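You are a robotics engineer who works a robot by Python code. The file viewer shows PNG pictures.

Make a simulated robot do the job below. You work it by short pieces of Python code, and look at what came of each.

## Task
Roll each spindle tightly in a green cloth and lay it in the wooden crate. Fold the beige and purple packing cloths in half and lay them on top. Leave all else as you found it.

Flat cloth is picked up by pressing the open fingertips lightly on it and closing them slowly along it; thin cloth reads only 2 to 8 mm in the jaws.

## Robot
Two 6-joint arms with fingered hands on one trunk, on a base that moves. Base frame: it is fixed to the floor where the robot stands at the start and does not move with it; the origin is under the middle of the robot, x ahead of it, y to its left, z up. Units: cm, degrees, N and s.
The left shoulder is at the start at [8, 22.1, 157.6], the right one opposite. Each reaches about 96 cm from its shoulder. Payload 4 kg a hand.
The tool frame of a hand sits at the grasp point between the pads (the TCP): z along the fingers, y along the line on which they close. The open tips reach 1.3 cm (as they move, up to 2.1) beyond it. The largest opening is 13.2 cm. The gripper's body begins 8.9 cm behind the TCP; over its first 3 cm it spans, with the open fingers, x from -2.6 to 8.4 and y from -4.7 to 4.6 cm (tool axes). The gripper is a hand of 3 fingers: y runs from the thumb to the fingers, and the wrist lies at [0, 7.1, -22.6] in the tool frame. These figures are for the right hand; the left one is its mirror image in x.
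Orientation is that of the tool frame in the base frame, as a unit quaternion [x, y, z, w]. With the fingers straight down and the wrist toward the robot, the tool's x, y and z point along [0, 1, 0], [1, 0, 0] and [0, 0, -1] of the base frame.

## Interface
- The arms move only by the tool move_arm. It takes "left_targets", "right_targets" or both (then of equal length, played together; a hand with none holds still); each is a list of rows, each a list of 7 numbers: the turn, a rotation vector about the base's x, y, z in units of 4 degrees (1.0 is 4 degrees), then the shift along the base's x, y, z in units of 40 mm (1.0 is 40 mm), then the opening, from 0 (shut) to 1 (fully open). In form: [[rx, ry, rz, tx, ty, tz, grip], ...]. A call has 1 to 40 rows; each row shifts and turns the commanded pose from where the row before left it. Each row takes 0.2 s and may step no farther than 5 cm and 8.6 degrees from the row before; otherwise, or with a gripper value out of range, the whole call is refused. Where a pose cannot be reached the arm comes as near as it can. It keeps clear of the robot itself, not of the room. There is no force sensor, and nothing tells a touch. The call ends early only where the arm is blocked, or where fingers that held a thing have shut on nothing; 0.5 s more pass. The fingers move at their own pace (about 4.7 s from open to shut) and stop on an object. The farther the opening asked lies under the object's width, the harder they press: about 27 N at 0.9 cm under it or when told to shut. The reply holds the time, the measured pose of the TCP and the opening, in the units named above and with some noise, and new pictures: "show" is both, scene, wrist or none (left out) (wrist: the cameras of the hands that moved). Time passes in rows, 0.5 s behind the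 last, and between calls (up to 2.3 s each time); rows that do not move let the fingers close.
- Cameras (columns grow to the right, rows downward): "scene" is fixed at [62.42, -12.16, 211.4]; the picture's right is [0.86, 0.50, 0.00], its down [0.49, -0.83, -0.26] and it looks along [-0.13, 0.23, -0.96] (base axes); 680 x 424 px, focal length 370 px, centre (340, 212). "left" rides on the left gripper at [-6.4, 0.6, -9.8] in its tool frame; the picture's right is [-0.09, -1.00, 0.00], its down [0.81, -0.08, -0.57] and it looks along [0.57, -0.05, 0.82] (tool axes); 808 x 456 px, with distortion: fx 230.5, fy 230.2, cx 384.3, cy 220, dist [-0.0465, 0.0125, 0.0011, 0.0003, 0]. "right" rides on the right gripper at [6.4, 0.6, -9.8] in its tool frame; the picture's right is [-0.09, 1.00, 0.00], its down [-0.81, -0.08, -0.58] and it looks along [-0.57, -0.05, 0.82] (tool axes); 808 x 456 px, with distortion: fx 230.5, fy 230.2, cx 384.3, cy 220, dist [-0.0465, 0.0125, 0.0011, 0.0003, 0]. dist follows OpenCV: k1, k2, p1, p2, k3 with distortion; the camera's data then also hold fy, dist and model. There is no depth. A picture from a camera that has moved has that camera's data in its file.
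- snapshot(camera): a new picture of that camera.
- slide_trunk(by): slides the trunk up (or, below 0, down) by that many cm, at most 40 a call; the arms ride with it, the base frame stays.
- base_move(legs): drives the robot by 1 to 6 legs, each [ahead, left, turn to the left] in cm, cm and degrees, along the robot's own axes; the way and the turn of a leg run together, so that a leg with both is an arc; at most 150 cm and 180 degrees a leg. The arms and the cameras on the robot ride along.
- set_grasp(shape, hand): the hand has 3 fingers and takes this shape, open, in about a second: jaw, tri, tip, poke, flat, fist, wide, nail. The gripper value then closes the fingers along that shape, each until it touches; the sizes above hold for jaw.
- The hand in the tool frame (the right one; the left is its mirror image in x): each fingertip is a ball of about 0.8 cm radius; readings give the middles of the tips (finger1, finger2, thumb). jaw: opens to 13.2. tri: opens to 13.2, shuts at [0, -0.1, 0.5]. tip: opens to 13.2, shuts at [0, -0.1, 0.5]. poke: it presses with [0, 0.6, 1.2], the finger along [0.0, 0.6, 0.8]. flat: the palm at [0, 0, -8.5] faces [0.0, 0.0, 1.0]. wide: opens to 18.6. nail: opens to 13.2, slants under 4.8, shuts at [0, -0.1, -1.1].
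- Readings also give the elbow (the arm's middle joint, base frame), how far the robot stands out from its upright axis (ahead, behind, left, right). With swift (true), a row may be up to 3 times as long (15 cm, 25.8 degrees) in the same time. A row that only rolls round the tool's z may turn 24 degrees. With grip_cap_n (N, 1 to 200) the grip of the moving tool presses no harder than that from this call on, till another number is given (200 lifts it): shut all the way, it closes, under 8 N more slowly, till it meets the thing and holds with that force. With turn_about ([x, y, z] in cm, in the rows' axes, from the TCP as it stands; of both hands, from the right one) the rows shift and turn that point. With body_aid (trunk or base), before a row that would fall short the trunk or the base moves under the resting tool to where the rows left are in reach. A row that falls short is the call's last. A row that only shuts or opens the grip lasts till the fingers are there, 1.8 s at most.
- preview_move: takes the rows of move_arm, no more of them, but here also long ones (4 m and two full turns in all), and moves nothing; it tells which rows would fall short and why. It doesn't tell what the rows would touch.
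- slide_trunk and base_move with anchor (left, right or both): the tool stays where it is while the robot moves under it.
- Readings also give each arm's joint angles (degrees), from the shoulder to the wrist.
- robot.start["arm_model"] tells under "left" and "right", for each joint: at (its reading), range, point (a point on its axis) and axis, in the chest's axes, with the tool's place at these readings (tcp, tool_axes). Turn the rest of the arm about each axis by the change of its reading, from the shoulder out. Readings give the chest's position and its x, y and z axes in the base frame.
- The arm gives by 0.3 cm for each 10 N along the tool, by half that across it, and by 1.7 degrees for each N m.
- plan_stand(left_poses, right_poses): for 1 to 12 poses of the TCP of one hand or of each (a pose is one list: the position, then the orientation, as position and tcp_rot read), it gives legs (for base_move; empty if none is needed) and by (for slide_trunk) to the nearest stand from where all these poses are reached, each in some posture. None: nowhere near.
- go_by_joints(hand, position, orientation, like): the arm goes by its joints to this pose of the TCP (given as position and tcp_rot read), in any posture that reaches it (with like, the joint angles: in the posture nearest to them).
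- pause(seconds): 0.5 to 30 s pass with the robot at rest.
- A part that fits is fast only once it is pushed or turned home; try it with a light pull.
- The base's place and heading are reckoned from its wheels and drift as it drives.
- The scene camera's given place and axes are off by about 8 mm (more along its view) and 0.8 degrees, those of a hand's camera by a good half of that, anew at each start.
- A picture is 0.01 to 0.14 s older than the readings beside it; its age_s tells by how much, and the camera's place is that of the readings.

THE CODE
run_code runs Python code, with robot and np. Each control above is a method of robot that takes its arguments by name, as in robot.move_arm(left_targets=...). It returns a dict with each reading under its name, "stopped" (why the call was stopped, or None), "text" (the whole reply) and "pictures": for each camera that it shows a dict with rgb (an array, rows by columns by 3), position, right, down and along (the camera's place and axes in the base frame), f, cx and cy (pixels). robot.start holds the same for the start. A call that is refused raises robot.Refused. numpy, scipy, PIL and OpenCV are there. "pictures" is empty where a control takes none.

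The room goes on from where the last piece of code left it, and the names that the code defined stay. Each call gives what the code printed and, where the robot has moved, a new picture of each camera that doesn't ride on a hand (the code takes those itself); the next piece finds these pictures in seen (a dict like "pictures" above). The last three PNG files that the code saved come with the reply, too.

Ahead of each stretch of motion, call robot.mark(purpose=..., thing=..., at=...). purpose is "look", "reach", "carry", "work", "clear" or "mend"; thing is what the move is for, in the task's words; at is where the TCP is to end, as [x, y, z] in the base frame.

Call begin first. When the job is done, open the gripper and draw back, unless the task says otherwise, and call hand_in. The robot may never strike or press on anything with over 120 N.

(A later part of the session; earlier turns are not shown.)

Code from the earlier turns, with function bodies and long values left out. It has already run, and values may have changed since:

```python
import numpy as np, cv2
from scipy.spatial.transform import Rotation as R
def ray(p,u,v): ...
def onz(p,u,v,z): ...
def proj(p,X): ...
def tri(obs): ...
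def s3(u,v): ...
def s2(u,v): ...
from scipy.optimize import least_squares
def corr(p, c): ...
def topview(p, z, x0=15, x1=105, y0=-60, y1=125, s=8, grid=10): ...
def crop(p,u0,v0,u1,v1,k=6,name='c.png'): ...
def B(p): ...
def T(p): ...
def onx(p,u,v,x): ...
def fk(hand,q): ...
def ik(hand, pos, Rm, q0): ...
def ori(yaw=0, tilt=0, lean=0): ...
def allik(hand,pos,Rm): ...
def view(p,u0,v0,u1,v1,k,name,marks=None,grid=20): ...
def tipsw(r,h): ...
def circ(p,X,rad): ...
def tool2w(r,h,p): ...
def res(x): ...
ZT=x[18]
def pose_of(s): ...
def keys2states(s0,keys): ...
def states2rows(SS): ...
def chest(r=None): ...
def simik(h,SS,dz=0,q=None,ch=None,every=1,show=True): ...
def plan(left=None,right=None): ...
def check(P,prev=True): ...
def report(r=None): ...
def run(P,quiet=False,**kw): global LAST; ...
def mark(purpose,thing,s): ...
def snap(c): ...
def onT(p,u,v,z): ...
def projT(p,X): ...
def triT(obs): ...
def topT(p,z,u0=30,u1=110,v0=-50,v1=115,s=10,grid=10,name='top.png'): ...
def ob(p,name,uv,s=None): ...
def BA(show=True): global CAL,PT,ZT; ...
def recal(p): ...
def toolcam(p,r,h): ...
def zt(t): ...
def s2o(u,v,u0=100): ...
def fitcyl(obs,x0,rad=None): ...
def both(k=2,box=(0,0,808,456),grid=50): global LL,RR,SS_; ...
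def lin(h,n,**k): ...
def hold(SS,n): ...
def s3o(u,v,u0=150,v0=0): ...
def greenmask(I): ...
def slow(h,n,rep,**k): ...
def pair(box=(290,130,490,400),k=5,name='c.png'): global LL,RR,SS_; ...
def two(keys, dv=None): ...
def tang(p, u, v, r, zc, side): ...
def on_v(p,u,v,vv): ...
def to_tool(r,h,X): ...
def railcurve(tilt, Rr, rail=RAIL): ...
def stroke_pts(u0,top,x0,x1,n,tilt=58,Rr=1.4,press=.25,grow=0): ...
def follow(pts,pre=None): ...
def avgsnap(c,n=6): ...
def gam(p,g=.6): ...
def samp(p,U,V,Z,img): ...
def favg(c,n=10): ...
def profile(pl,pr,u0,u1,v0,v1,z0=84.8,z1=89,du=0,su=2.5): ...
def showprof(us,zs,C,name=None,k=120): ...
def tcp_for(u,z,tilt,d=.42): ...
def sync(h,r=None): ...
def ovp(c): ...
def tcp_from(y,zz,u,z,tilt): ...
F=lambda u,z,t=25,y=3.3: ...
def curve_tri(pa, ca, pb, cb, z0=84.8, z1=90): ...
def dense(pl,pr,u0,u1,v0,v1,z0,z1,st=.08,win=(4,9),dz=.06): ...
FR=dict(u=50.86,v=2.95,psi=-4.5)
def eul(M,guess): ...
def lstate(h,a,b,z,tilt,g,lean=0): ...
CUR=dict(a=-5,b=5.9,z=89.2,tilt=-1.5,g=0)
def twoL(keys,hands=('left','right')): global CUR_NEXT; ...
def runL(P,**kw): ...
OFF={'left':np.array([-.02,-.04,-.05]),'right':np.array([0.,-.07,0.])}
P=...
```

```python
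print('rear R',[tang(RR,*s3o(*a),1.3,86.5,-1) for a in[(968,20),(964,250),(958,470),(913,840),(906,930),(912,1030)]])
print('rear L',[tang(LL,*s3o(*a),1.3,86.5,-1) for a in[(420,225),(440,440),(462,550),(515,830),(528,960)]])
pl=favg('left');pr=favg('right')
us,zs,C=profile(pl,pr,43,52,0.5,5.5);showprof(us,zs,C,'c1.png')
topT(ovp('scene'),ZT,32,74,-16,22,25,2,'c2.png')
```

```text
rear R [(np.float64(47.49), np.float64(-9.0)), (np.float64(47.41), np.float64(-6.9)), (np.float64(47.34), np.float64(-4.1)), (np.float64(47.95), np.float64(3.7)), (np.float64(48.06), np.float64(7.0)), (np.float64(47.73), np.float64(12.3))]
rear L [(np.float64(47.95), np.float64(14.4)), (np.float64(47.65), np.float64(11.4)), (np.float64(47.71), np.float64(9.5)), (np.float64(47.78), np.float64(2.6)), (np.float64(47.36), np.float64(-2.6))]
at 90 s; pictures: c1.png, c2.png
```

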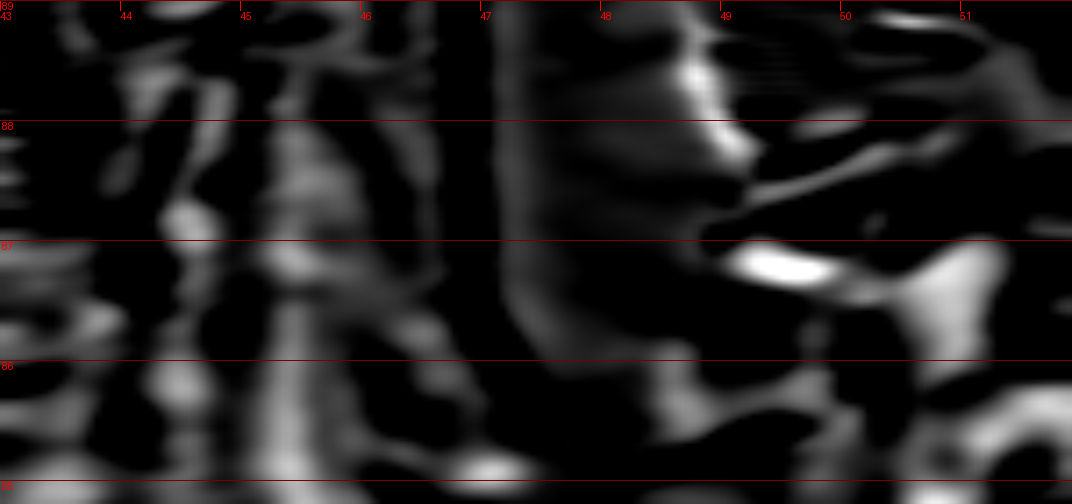

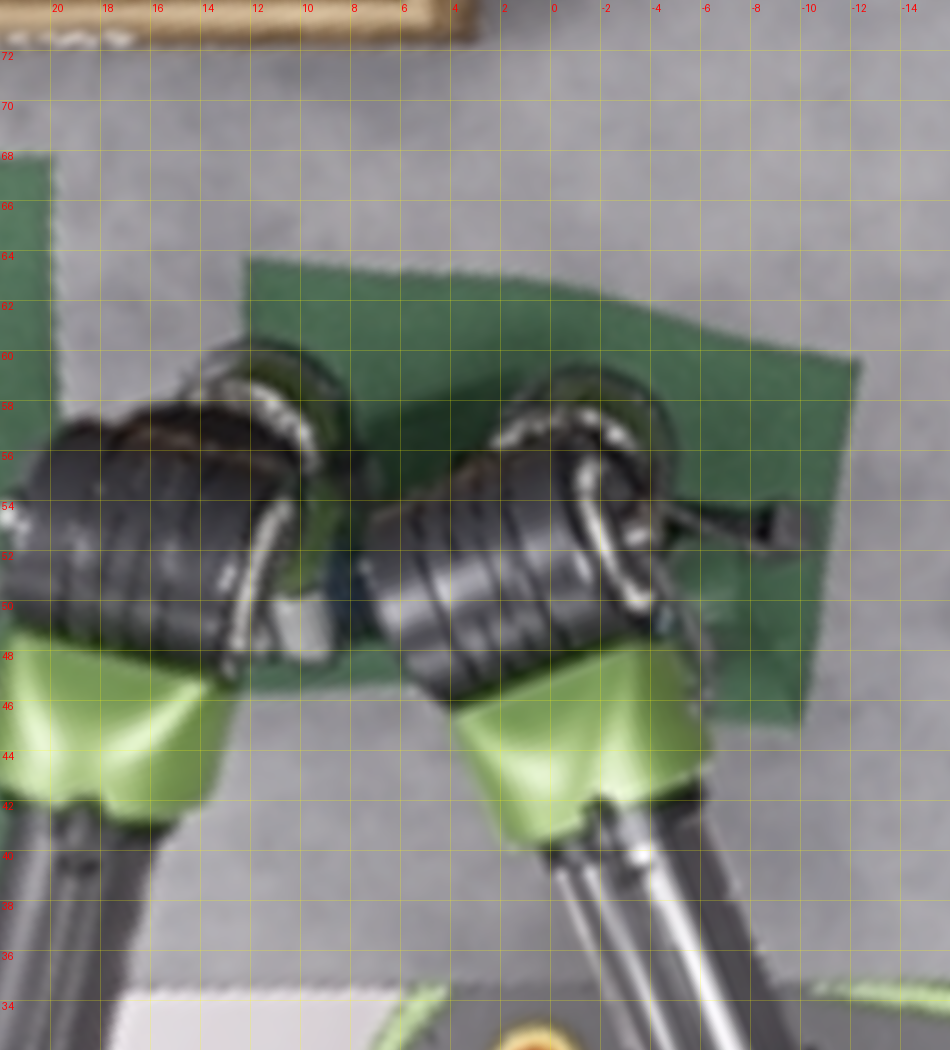

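```python
P=twoL([(4,dict(a=1.4,z=87.1,g=1.5,tilt=-20)),(4,dict(a=1.6,z=89.6,tilt=-2,g=1.5)),(7,dict(a=-1.6,z=90.3,tilt=34,g=.7,b=5.2))])
assert check(P,prev=False)
mark('work','green cloth round the spindle',P['right'][-1])
r=runL(P,grip_cap_n=200)
both(3,(150,0,650,400))
```

```text
left 15 rows, max turn 6.8, max shift 0.8
left ik err max 0.00 at 0 min [ -20.  -23.   88.  -57.  -83. -169.] max [  -7.   10.  113.   -3.  -28. -119.] step [ 2.  5.  4. 11.  8. 11.] end [ -20.  -23.  112.  -57.  -28. -119.]
right 15 rows, max turn 6.8, max shift 0.8
right ik err max 0.00 at 2 min [ -50.   -6.   69.  -67.  -79. -153.] max [ -31.   23.   98.   -7.  -48. -107.] step [3. 4. 5. 9. 5. 8.] end [ -50.   -6.   97.  -67.  -48. -107.]
left cmd [  49.69    8.3    90.35 -183.73   33.92   -2.51    0.7 ] off [ 0.06  0.07 -0.02] [-0.   0.2 -0.1] w 0.7 tips [[-1.22, 1.16, 0.54], [1.26, 1.09, 0.47], [-0.01, -1.22, 0.38]] q [-19.4, -23.4, 112.2, -56.2, -27.6, -120.0]
right cmd [ 48.86  -2.04  90.3  176.27  33.92  -2.51   0.7 ] off [ 0.03 -0.04 -0.01] [-0.3 -0.  -0.2] w 0.74 tips [[1.25, 1.2, 0.54], [-1.2, 1.16, 0.46], [0.06, -1.31, 0.56]] q [-49.9, -5.8, 97.3, -67.1, -48.5, -107.0]
t 94.0 chest [0.14, 0.06, 145.64] base [0.04, -0.04, -0.0]
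at 94 s; pictures: scene, r.png, l.png
```

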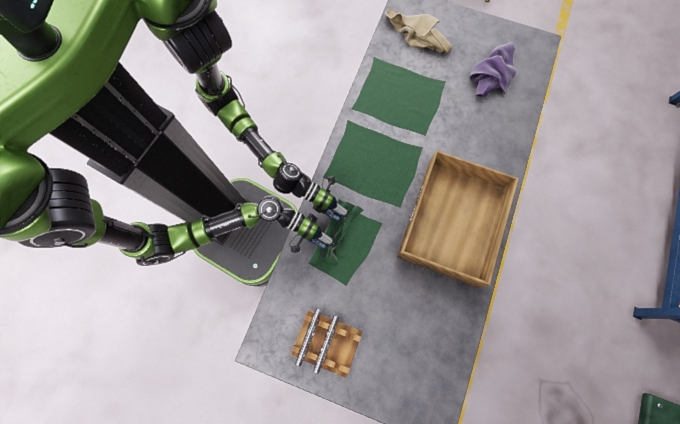

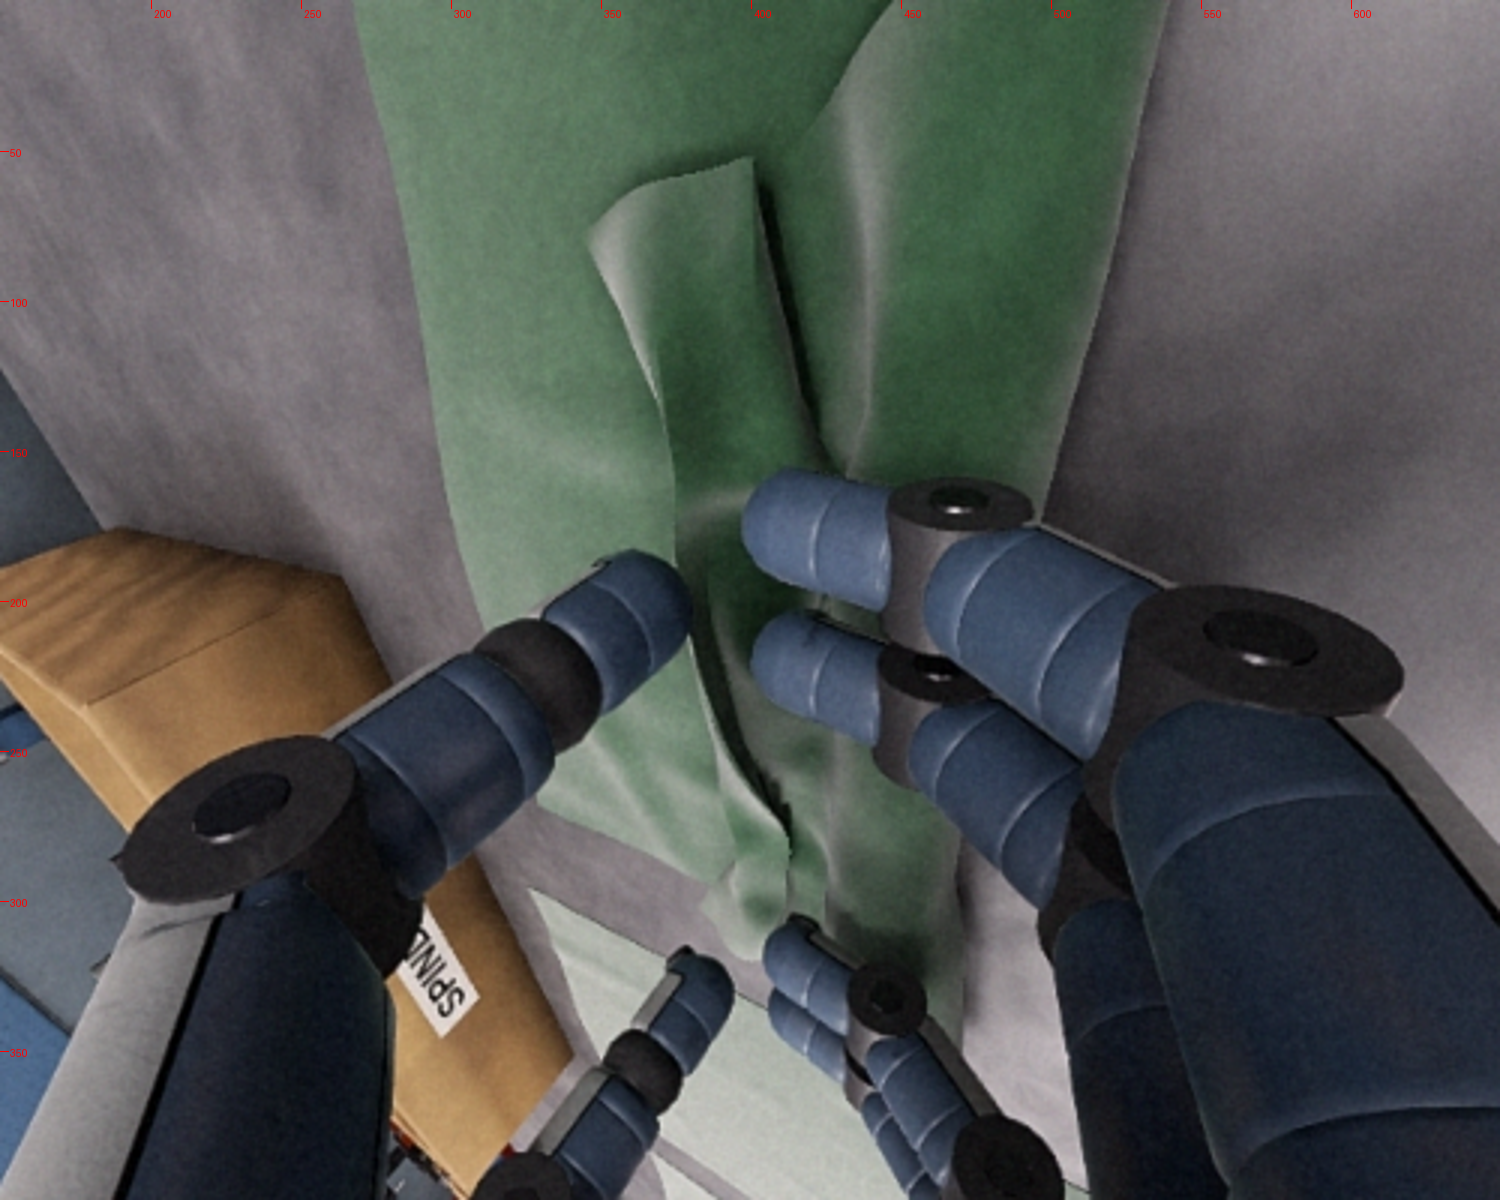

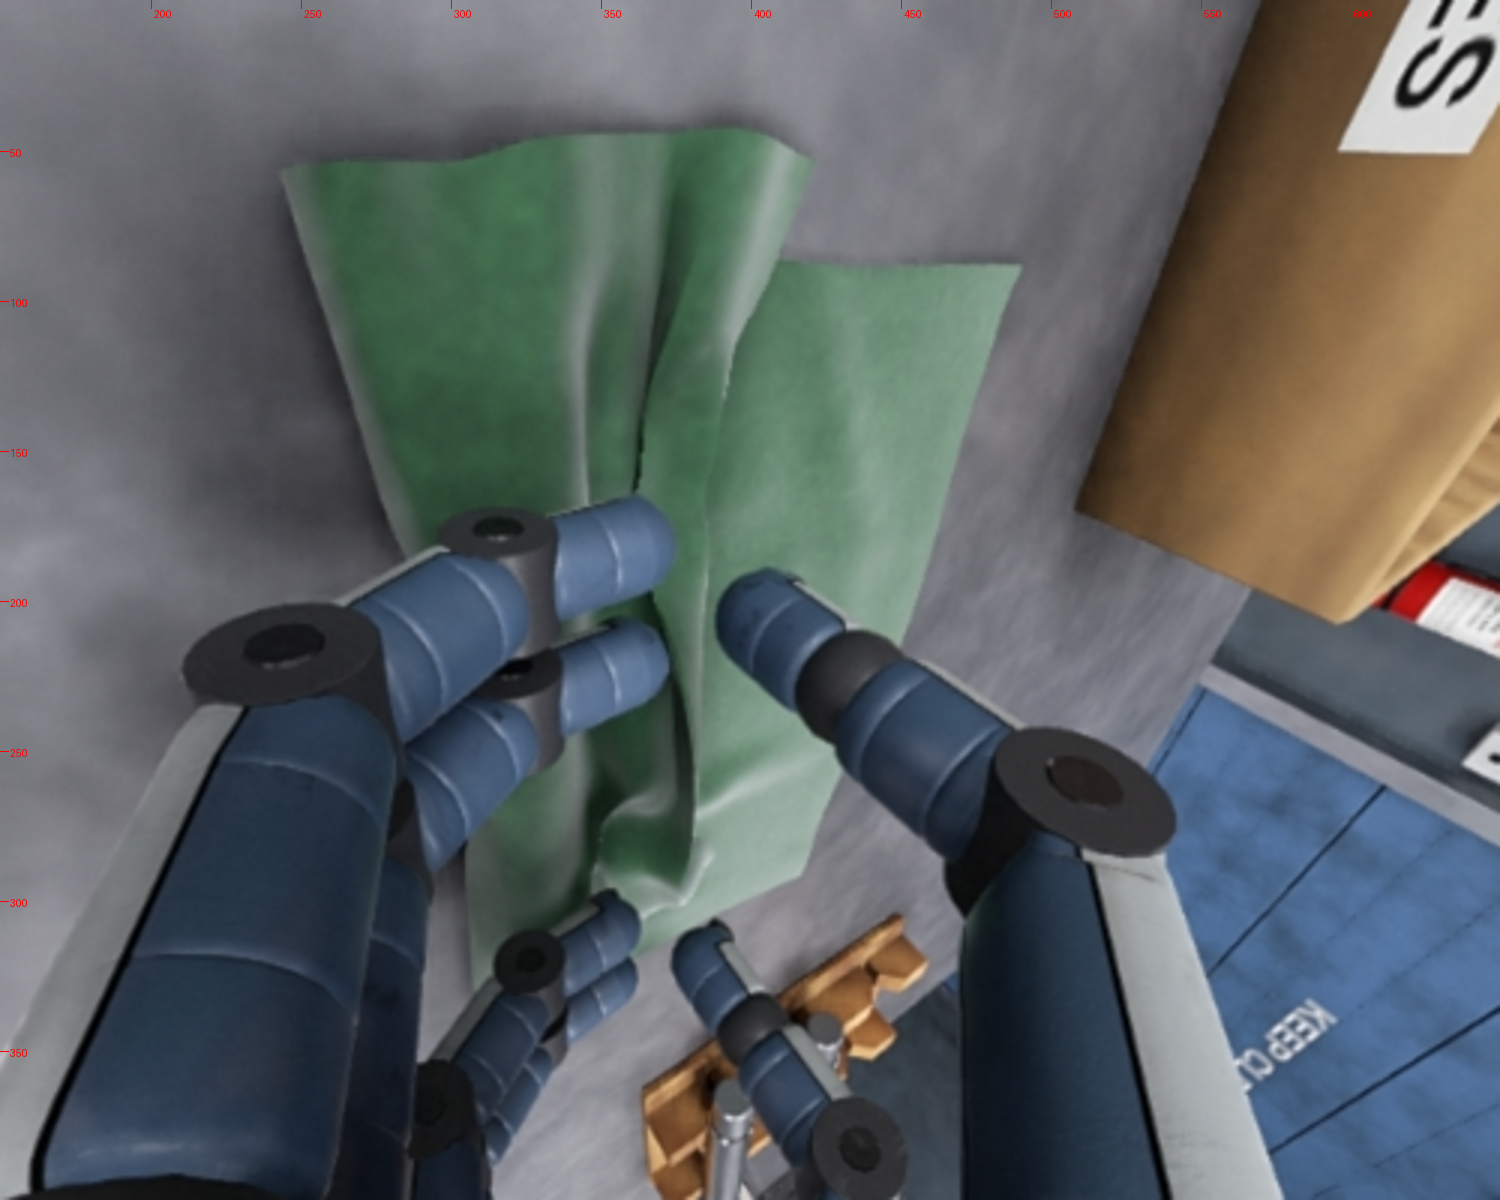

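```python
print('rear R',[tang(RR,*s3o(*a),1.3,86.5,-1) for a in[(1168,10),(1105,280),(1048,500),(960,850),(963,1000)]])
print('front R',[tang(RR,*s3o(*a),1.3,86.5,1) for a in[(850,130),(866,350),(826,780),(826,900)]])
print('rear L',[tang(LL,*s3o(*a),1.3,86.5,-1) for a in[(283,175),(340,360),(380,500),(405,550),(465,870),(471,970)]])
print('front L',[tang(LL,*s3o(*a),1.3,86.5,1) for a in[(590,300),(590,480),(588,800),(580,870)]])
pl=favg('left');pr=favg('right')
us,zs,C=profile(pl,pr,45,55,0,6);showprof(us,zs,C,'c1.png')
topT(ovp('scene'),ZT+1,40,66,-16,20,35,2,'c2.png')
```

```text
rear R [(np.float64(46.13), np.float64(-8.2)), (np.float64(46.41), np.float64(-5.6)), (np.float64(46.82), np.float64(-2.6)), (np.float64(47.78), np.float64(5.7)), (np.float64(47.4), np.float64(11.3))]
front R [(np.float64(47.0), np.float64(-7.7)), (np.float64(46.89), np.float64(-5.0)), (np.float64(48.11), np.float64(3.8)), (np.float64(48.37), np.float64(8.0))]
rear L [(np.float64(47.35), np.float64(14.3)), (np.float64(47.45), np.float64(12.0)), (np.float64(47.49), np.float64(9.8)), (np.float64(47.68), np.float64(8.8)), (np.float64(47.1), np.float64(-0.1)), (np.float64(46.45), np.float64(-4.3))]
front L [(np.float64(48.75), np.float64(12.6)), (np.float64(48.54), np.float64(9.6)), (np.float64(47.83), np.float64(1.2)), (np.float64(47.37), np.float64(-1.5))]
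at 94 s; pictures: c1.png, c2.png
```

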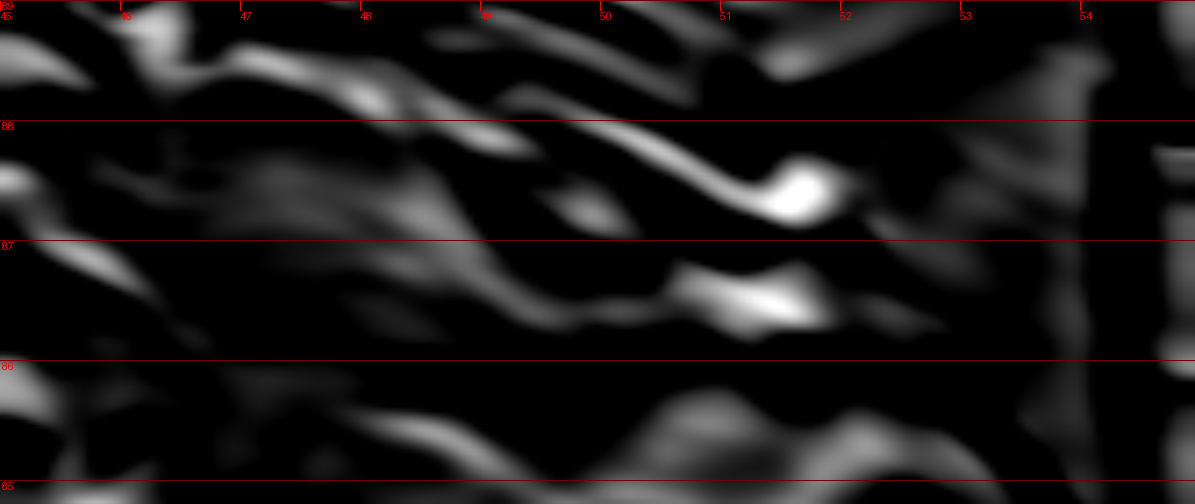

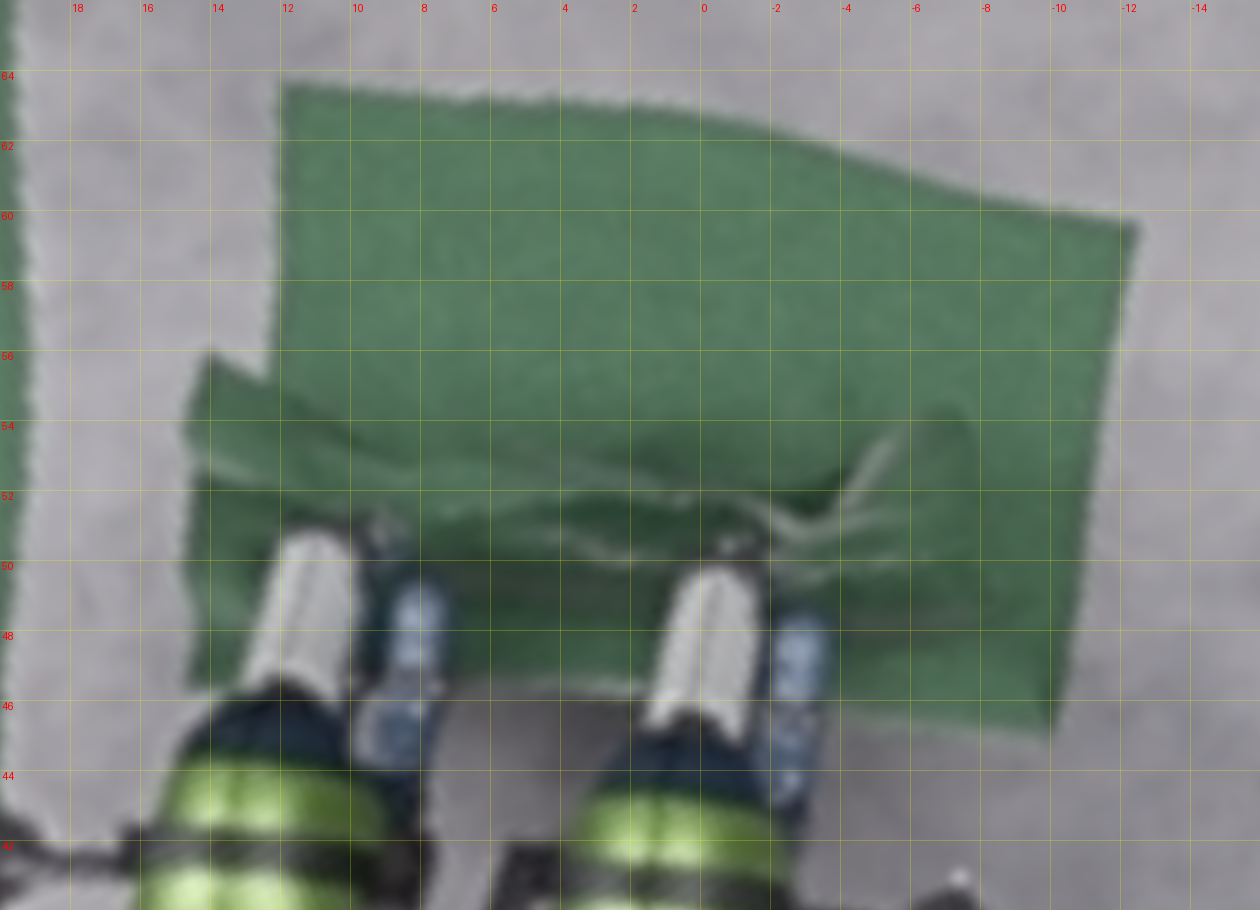

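```python
FR=dict(u=47.55,v=3.0,psi=-6)
OFF={'left':np.array([.04,.03,-.03]),'right':np.array([0.03,-.04,0.])}
def ball(a,z,tilt,y=1.2):
    d=tcp_from(y,.5,a,z,tilt);return dict(a=d['u'],z=d['z'],tilt=tilt)
CUR=dict(a=1.7,b=5.2,z=90.3,tilt=34,g=.7)
P=twoL([(4,ball(4.6,89.3,12)),(3,ball(6.1,87.6,-5)),(2,ball(5.7,86.55,-8)),(5,ball(2.6,86.65,-5))])
assert check(P,prev=False)
r=runL(P)
both(3,(150,0,650,400))
```

```text
left 14 rows, max turn 7.2, max shift 1.4
left ik err max 0.00 at 9 min [ -20.  -23.   93.  -57.  -67. -167.] max [  -9.    6.  112.   -7.  -28. -120.] step [ 2.  5.  5. 15.  8. 15.] end [ -10.   -0.  100.   -8.  -66. -166.]
right 14 rows, max turn 7.2, max shift 1.3
right ik err max 0.00 at 9 min [ -49.   -6.   75.  -67.  -67. -147.] max [ -33.   19.   97.  -17.  -48. -107.] step [ 3.  4.  6. 11.  4.  9.] end [ -36.   13.   84.  -20.  -67. -144.]
left cmd [  51.87    7.74   87.07 -185.98   -4.97    0.52    0.7 ] off [ 0.03  0.1  -0.01] [-0.   0.2  0.2] w 0.7 tips [[-1.22, 1.16, 0.54], [1.26, 1.09, 0.47], [-0.01, -1.22, 0.38]] q [-10.2, -1.0, 101.0, -8.1, -66.0, -165.8]
right cmd [ 50.79  -2.53  87.04 174.02  -4.97   0.52   0.7 ] off [ 0.12 -0.05  0.02] [-0.1  0.1 -0.2] w 0.7 tips [[1.25, 1.2, 0.54], [-1.2, 1.16, 0.46], [0.06, -1.31, 0.56]] q [-35.9, 12.5, 84.4, -19.8, -67.9, -144.1]
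t 97.1 chest [0.27, 0.07, 145.64] base [0.04, -0.04, -0.0]
at 97 s; pictures: scene, r.png, l.png
```

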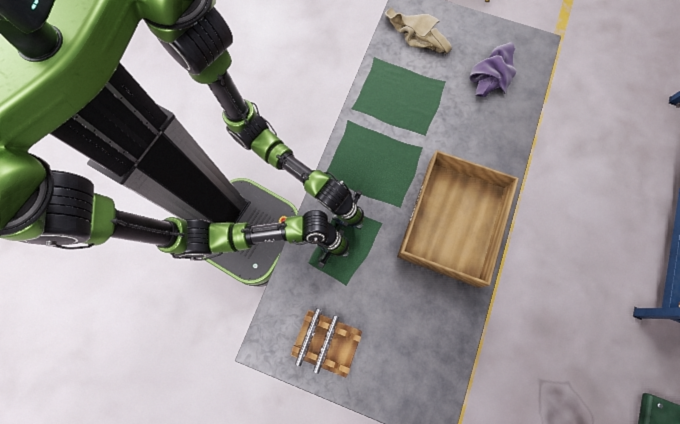

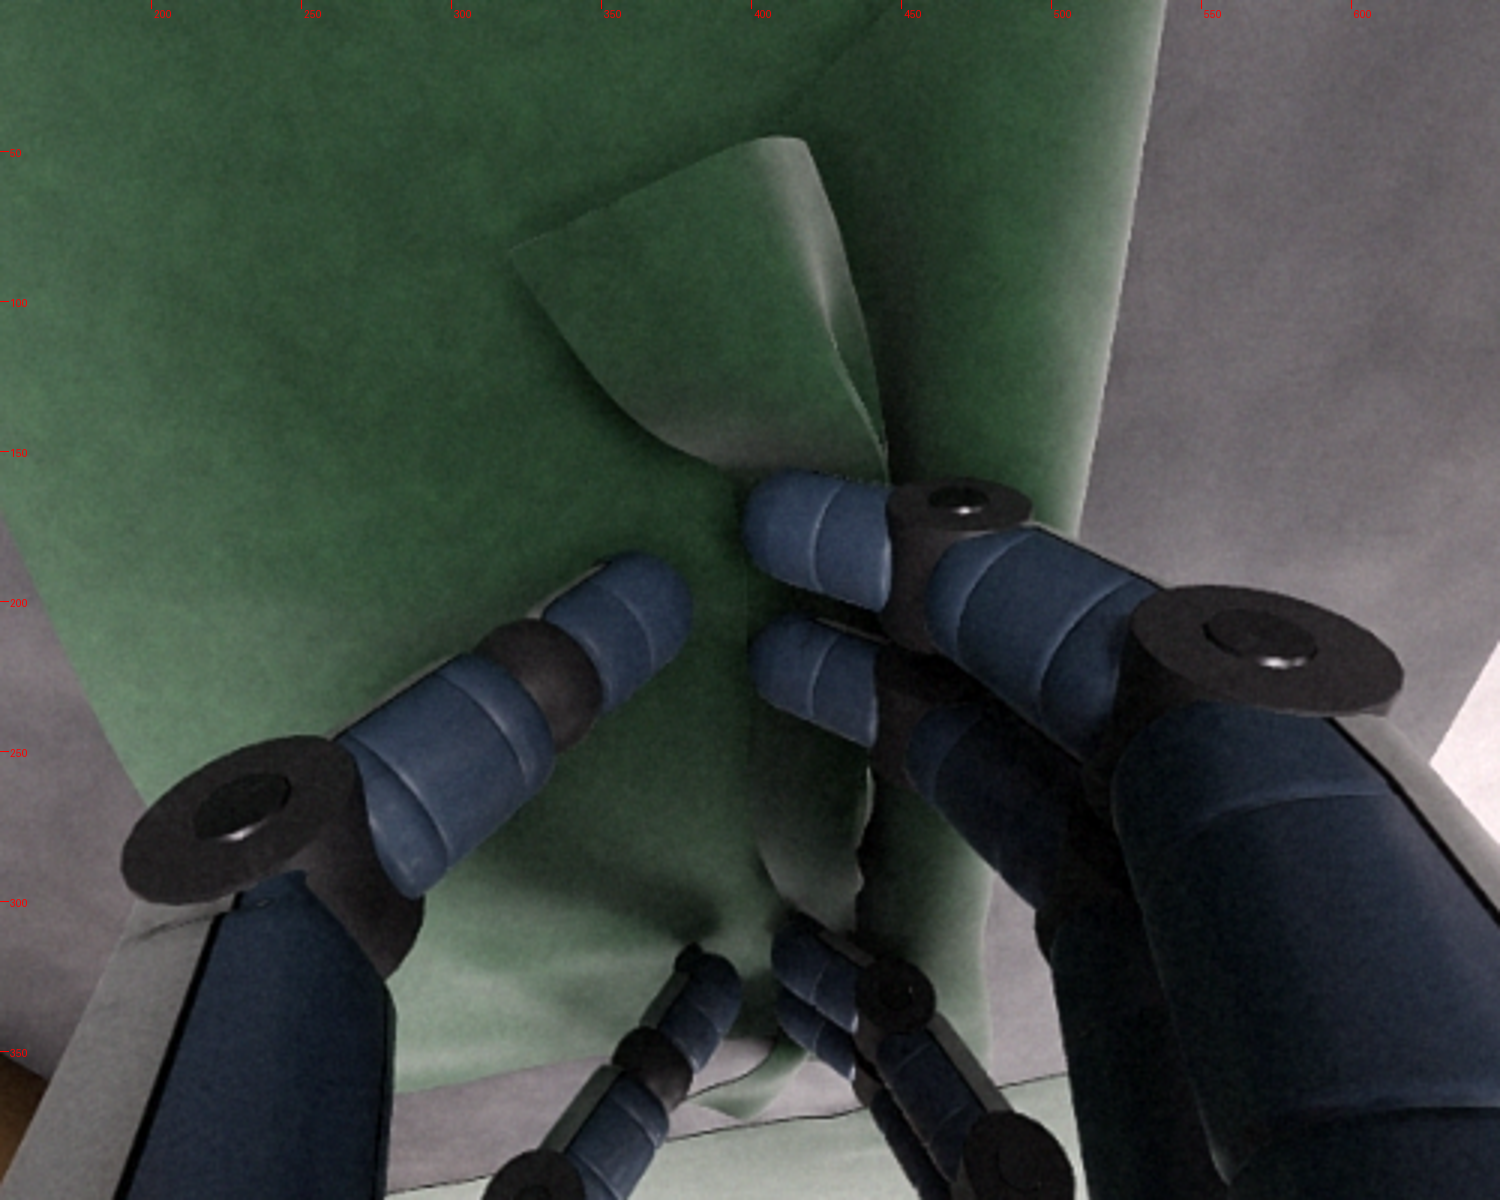

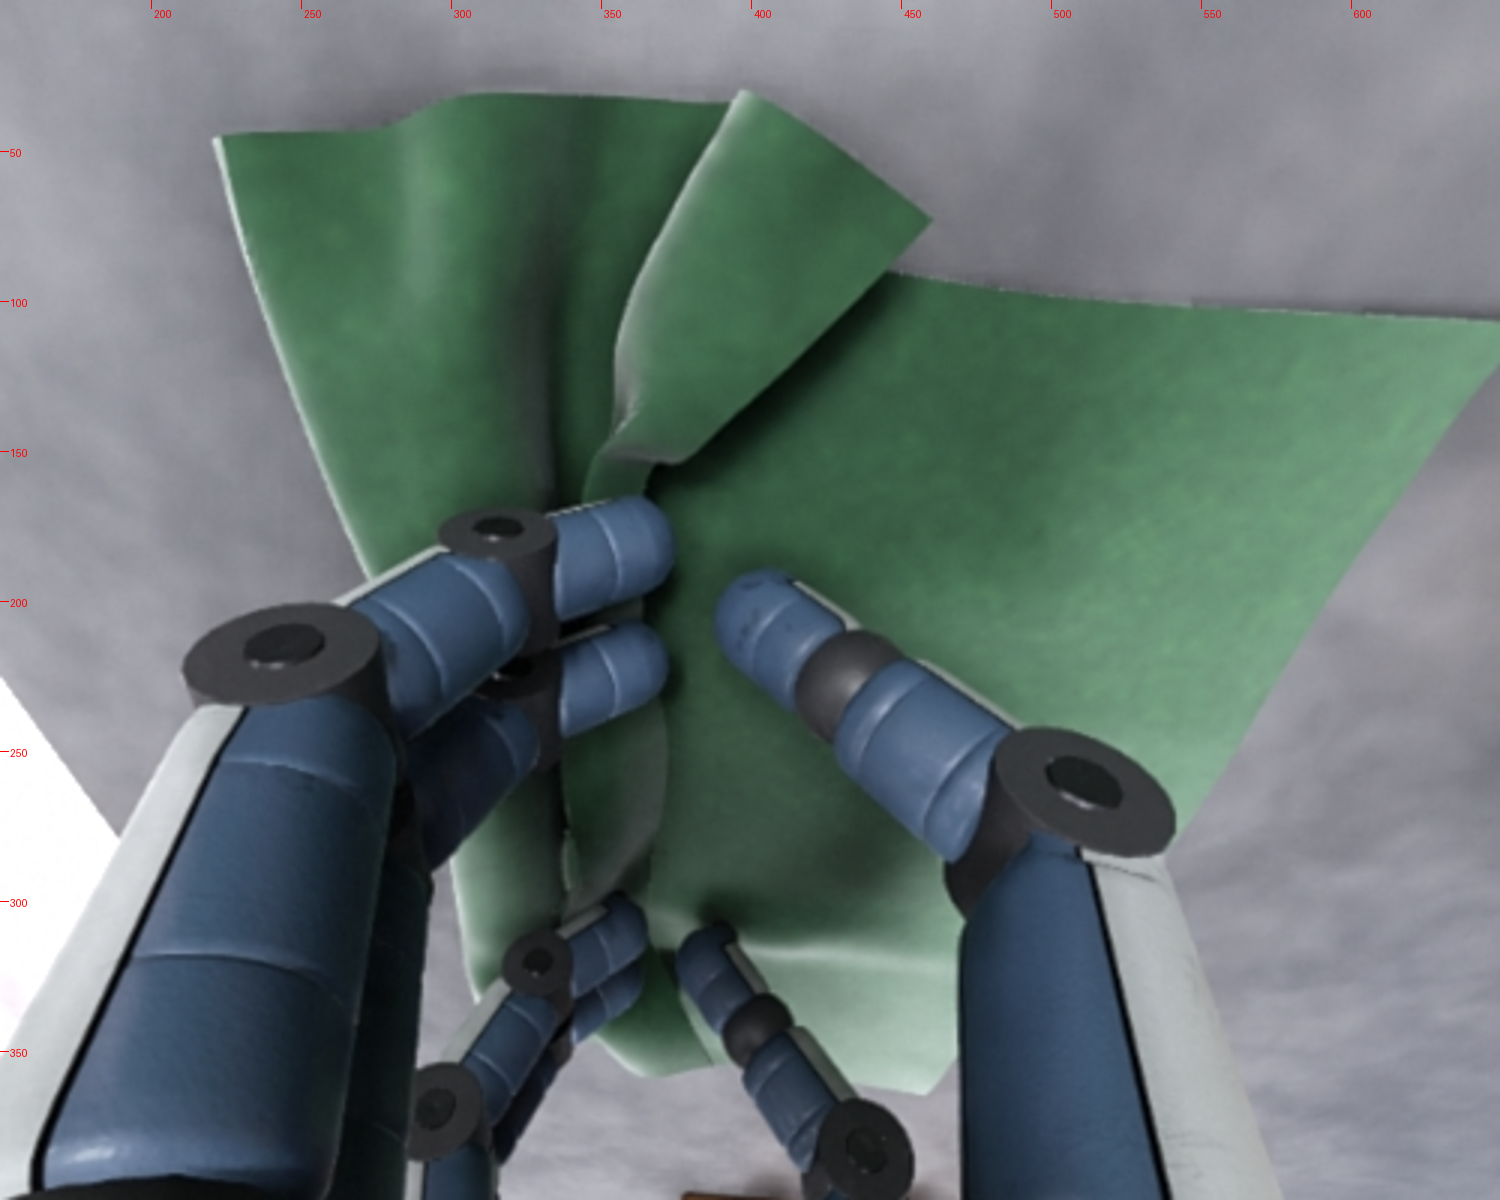

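```python
print('rear R',[tang(RR,*s3o(*a),1.3,86.5,-1) for a in[(1163,10),(1120,280),(1080,530),(993,870),(985,960)]])
print('rear L',[tang(LL,*s3o(*a),1.3,86.5,-1) for a in[(213,140),(290,400),(370,580),(450,870),(475,1000)]])
def strokeL(a0,x1,n,tilt=34,Rr=1.35,zc=86.5,press=.45,x0=.15,grow=.05,extra=.1):
    x,f,h=railcurve(tilt,Rr);e=np.linspace(0,1,n+1);e=.6*e+.4*(3*e**2-2*e**3);xs=x0+(x1-x0)*e
    a=a0+xs-x0-np.interp(xs,x,f);z=zc+(grow*2-extra)*e-press-np.interp(xs,x,h)
    return [dict(a=float(p),z=float(q),tilt=tilt) for p,q in zip(a,z)]
K=strokeL(-.1,4.2,12);print(np.array([[k['a'],k['z']] for k in K]).round(2))
P=twoL([(3,ball(2.1,87.9,8)),(4,ball(.9,88.85,30)),(3,K[0])])
assert check(P,prev=False)
r=runL(P)
pair((240,20,540,400),3)
```

```text
rear R [(np.float64(46.85), np.float64(-8.3)), (np.float64(46.95), np.float64(-6.0)), (np.float64(47.08), np.float64(-2.9)), (np.float64(47.96), np.float64(4.5)), (np.float64(47.96), np.float64(7.9))]
rear L [(np.float64(47.57), np.float64(14.4)), (np.float64(47.49), np.float64(11.4)), (np.float64(47.87), np.float64(8.5)), (np.float64(47.56), np.float64(1.2)), (np.float64(46.97), np.float64(-4.3))]
[[ 1.34 89.17]
 [ 1.8  89.1 ]
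 [ 2.37 89.03]
 [ 3.03 88.94]
 [ 3.75 88.84]
 [ 4.52 88.73]
 [ 5.31 88.62]
 [ 6.09 88.49]
 [ 6.83 88.3 ]
 [ 7.51 88.1 ]
 [ 8.13 87.93]
 [ 8.67 87.77]
 [ 9.1  87.65]]
left 10 rows, max turn 6.6, max shift 0.7
left ik err max 0.00 at 4 min [ -20.  -23.  100.  -59.  -66. -166.] max [ -10.   -1.  112.   -8.  -25. -118.] step [ 2.  4.  4. 10.  8.  9.] end [ -20.  -23.  110.  -59.  -25. -118.]
right 10 rows, max turn 6.6, max shift 0.7
right ik err max 0.00 at 6 min [ -50.   -6.   84.  -69.  -67. -144.] max [ -36.   13.   98.  -20.  -49. -104.] step [3. 3. 4. 9. 4. 8.] end [ -50.   -6.   95.  -69.  -49. -104.]
left cmd [  49.38    8.     89.2  -184.98   33.85   -3.35    0.7 ] off [-0.02  0.04 -0.01] [-0.1  0.2  0.2] w 0.7 tips [[-1.1, 1.09, 0.52], [1.17, 0.99, 0.47], [-0.01, -1.22, 0.38]] q [-19.6, -23.6, 110.4, -58.2, -25.6, -117.8]
right cmd [ 48.3   -2.27  89.17 175.02  33.85  -3.35   0.7 ] off [0.04 0.01 0.06] [-0.1  0.2  0.1] w 0.7 tips [[1.2, 1.05, 0.52], [-1.19, 1.07, 0.43], [0.06, -1.31, 0.56]] q [-50.6, -5.9, 95.8, -68.8, -49.7, -104.1]
t 99.9 chest [0.1, 0.06, 145.64] base [0.04, -0.04, -0.0]
at 100 s; pictures: scene, c.png
```

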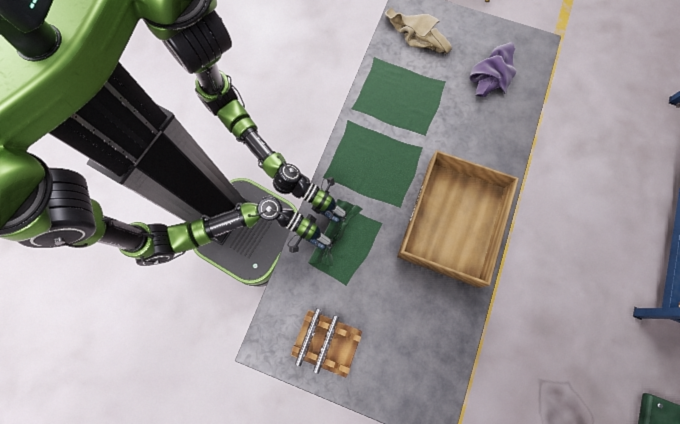

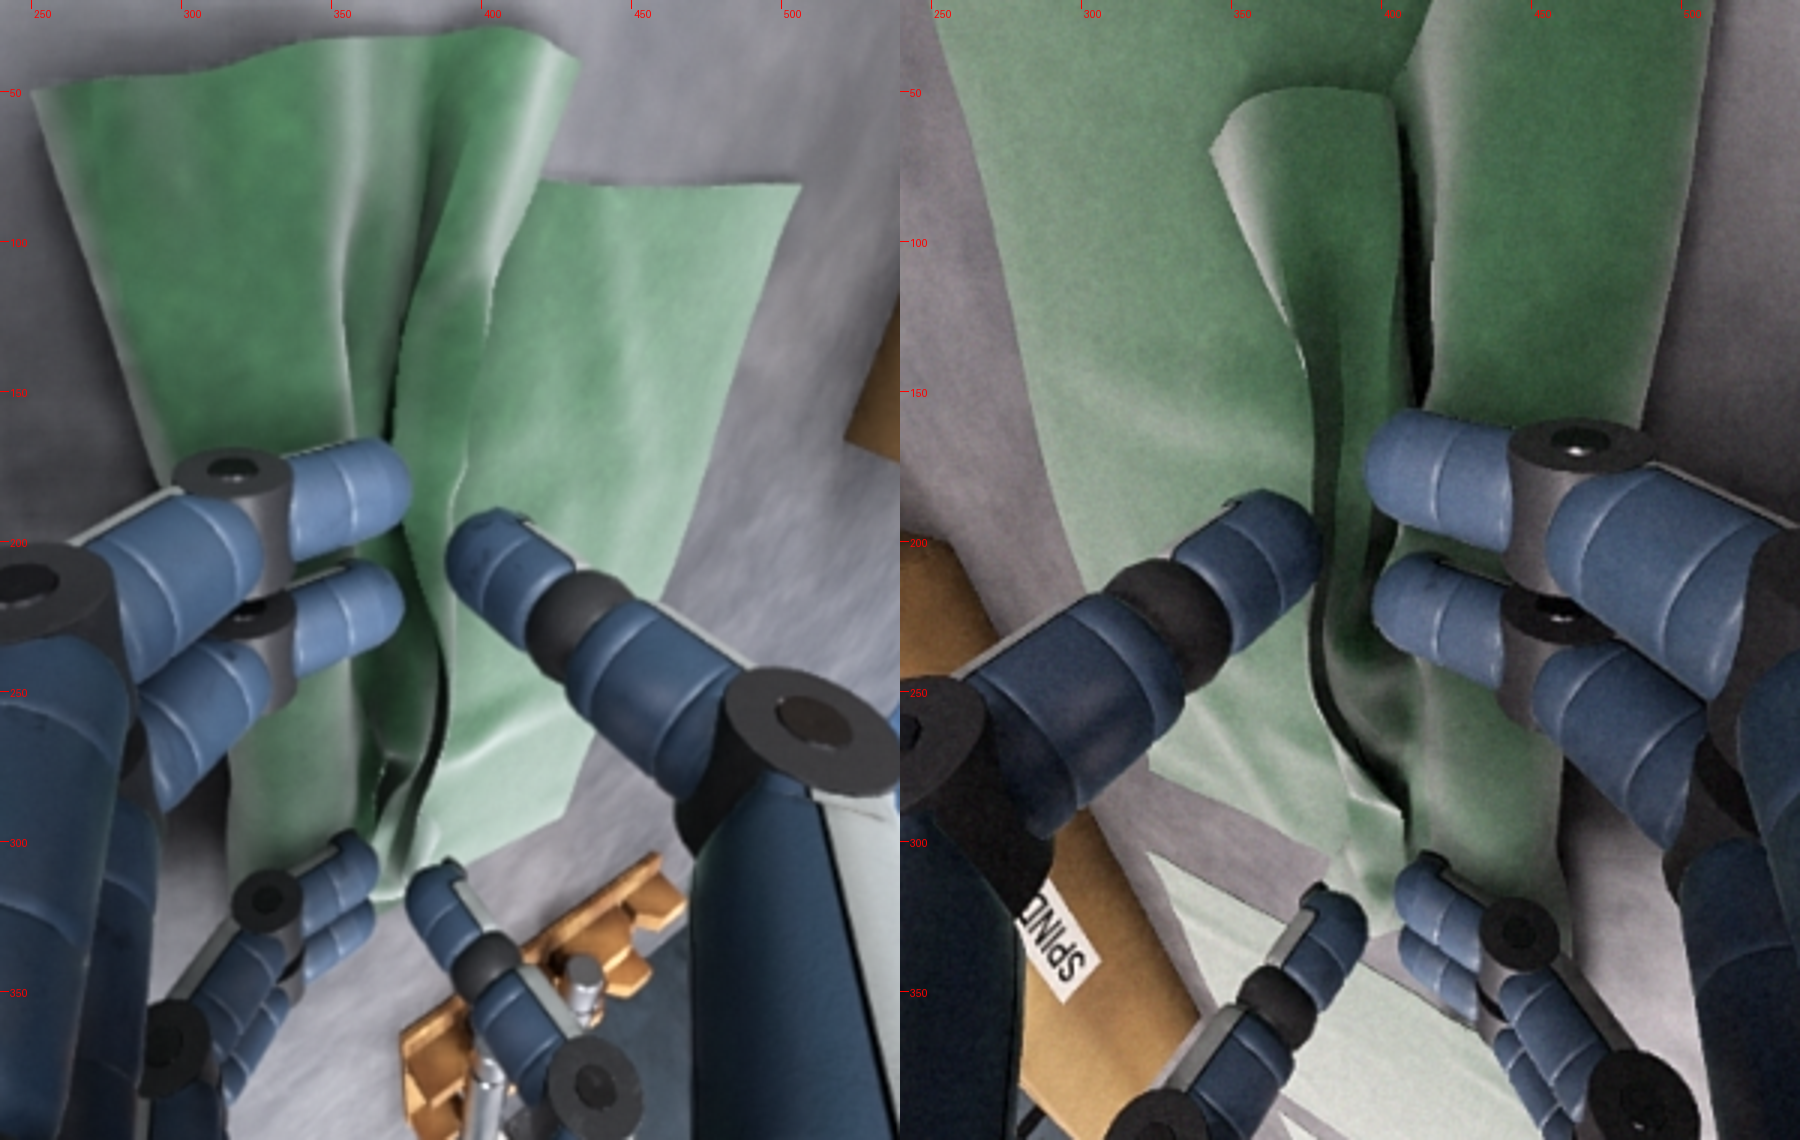

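```python
K=strokeL(-.1,4.2,12,press=.7)
K1=strokeL(-.1,2.4,8,press=.7,grow=.02,extra=.05)
def followL(K,pre=()):
    P=twoL(list(pre)+[(1,k) for k in K]);return P
P=followL(K1[1:],[(2,K1[0])])
assert check(P,prev=False)
r=runL(P)
both(3,(150,0,650,400))
topT(ovp('scene'),ZT+1,40,66,-16,20,35,2,'c2.png')
```

```text
left 10 rows, max turn 0.0, max shift 0.7
left ik err max 0.00 at 5 min [ -19.  -23.  104.  -59.  -25. -123.] max [ -16.  -17.  110.  -53.  -23. -117.] step [1. 1. 1. 1. 0. 1.] end [ -16.  -17.  104.  -53.  -23. -123.]
right 10 rows, max turn 0.0, max shift 0.7
right ik err max 0.00 at 8 min [ -50.   -6.   88.  -69.  -49. -104.] max [ -45.   -1.   95.  -69.  -44. -103.] step [1. 1. 1. 0. 1. 0.] end [ -45.   -1.   88.  -69.  -44. -104.]
left cmd [  53.77    7.54   88.33 -184.98   33.85   -3.35    0.7 ] off [-0.01 -0.    0.21] [-0.1  0.4  0.1] w 0.74 tips [[-1.19, 1.34, 0.5], [1.19, 1.32, 0.57], [-0.01, -1.22, 0.38]] q [-15.9, -17.2, 104.7, -52.1, -23.2, -124.7]
right cmd [ 52.7   -2.73  88.3  175.02  33.85  -3.35   0.7 ] off [-0.    0.05  0.37] [0.2 0.6 0.1] w 0.62 tips [[1.2, 1.27, 0.58], [-1.22, 1.19, 0.61], [0.06, -1.31, 0.56]] q [-45.5, -1.0, 89.8, -67.4, -44.7, -105.7]
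t 102.9 chest [0.07, 0.02, 145.64] base [0.04, -0.04, -0.0]
at 103 s; pictures: scene, r.png, l.png, c2.png
```

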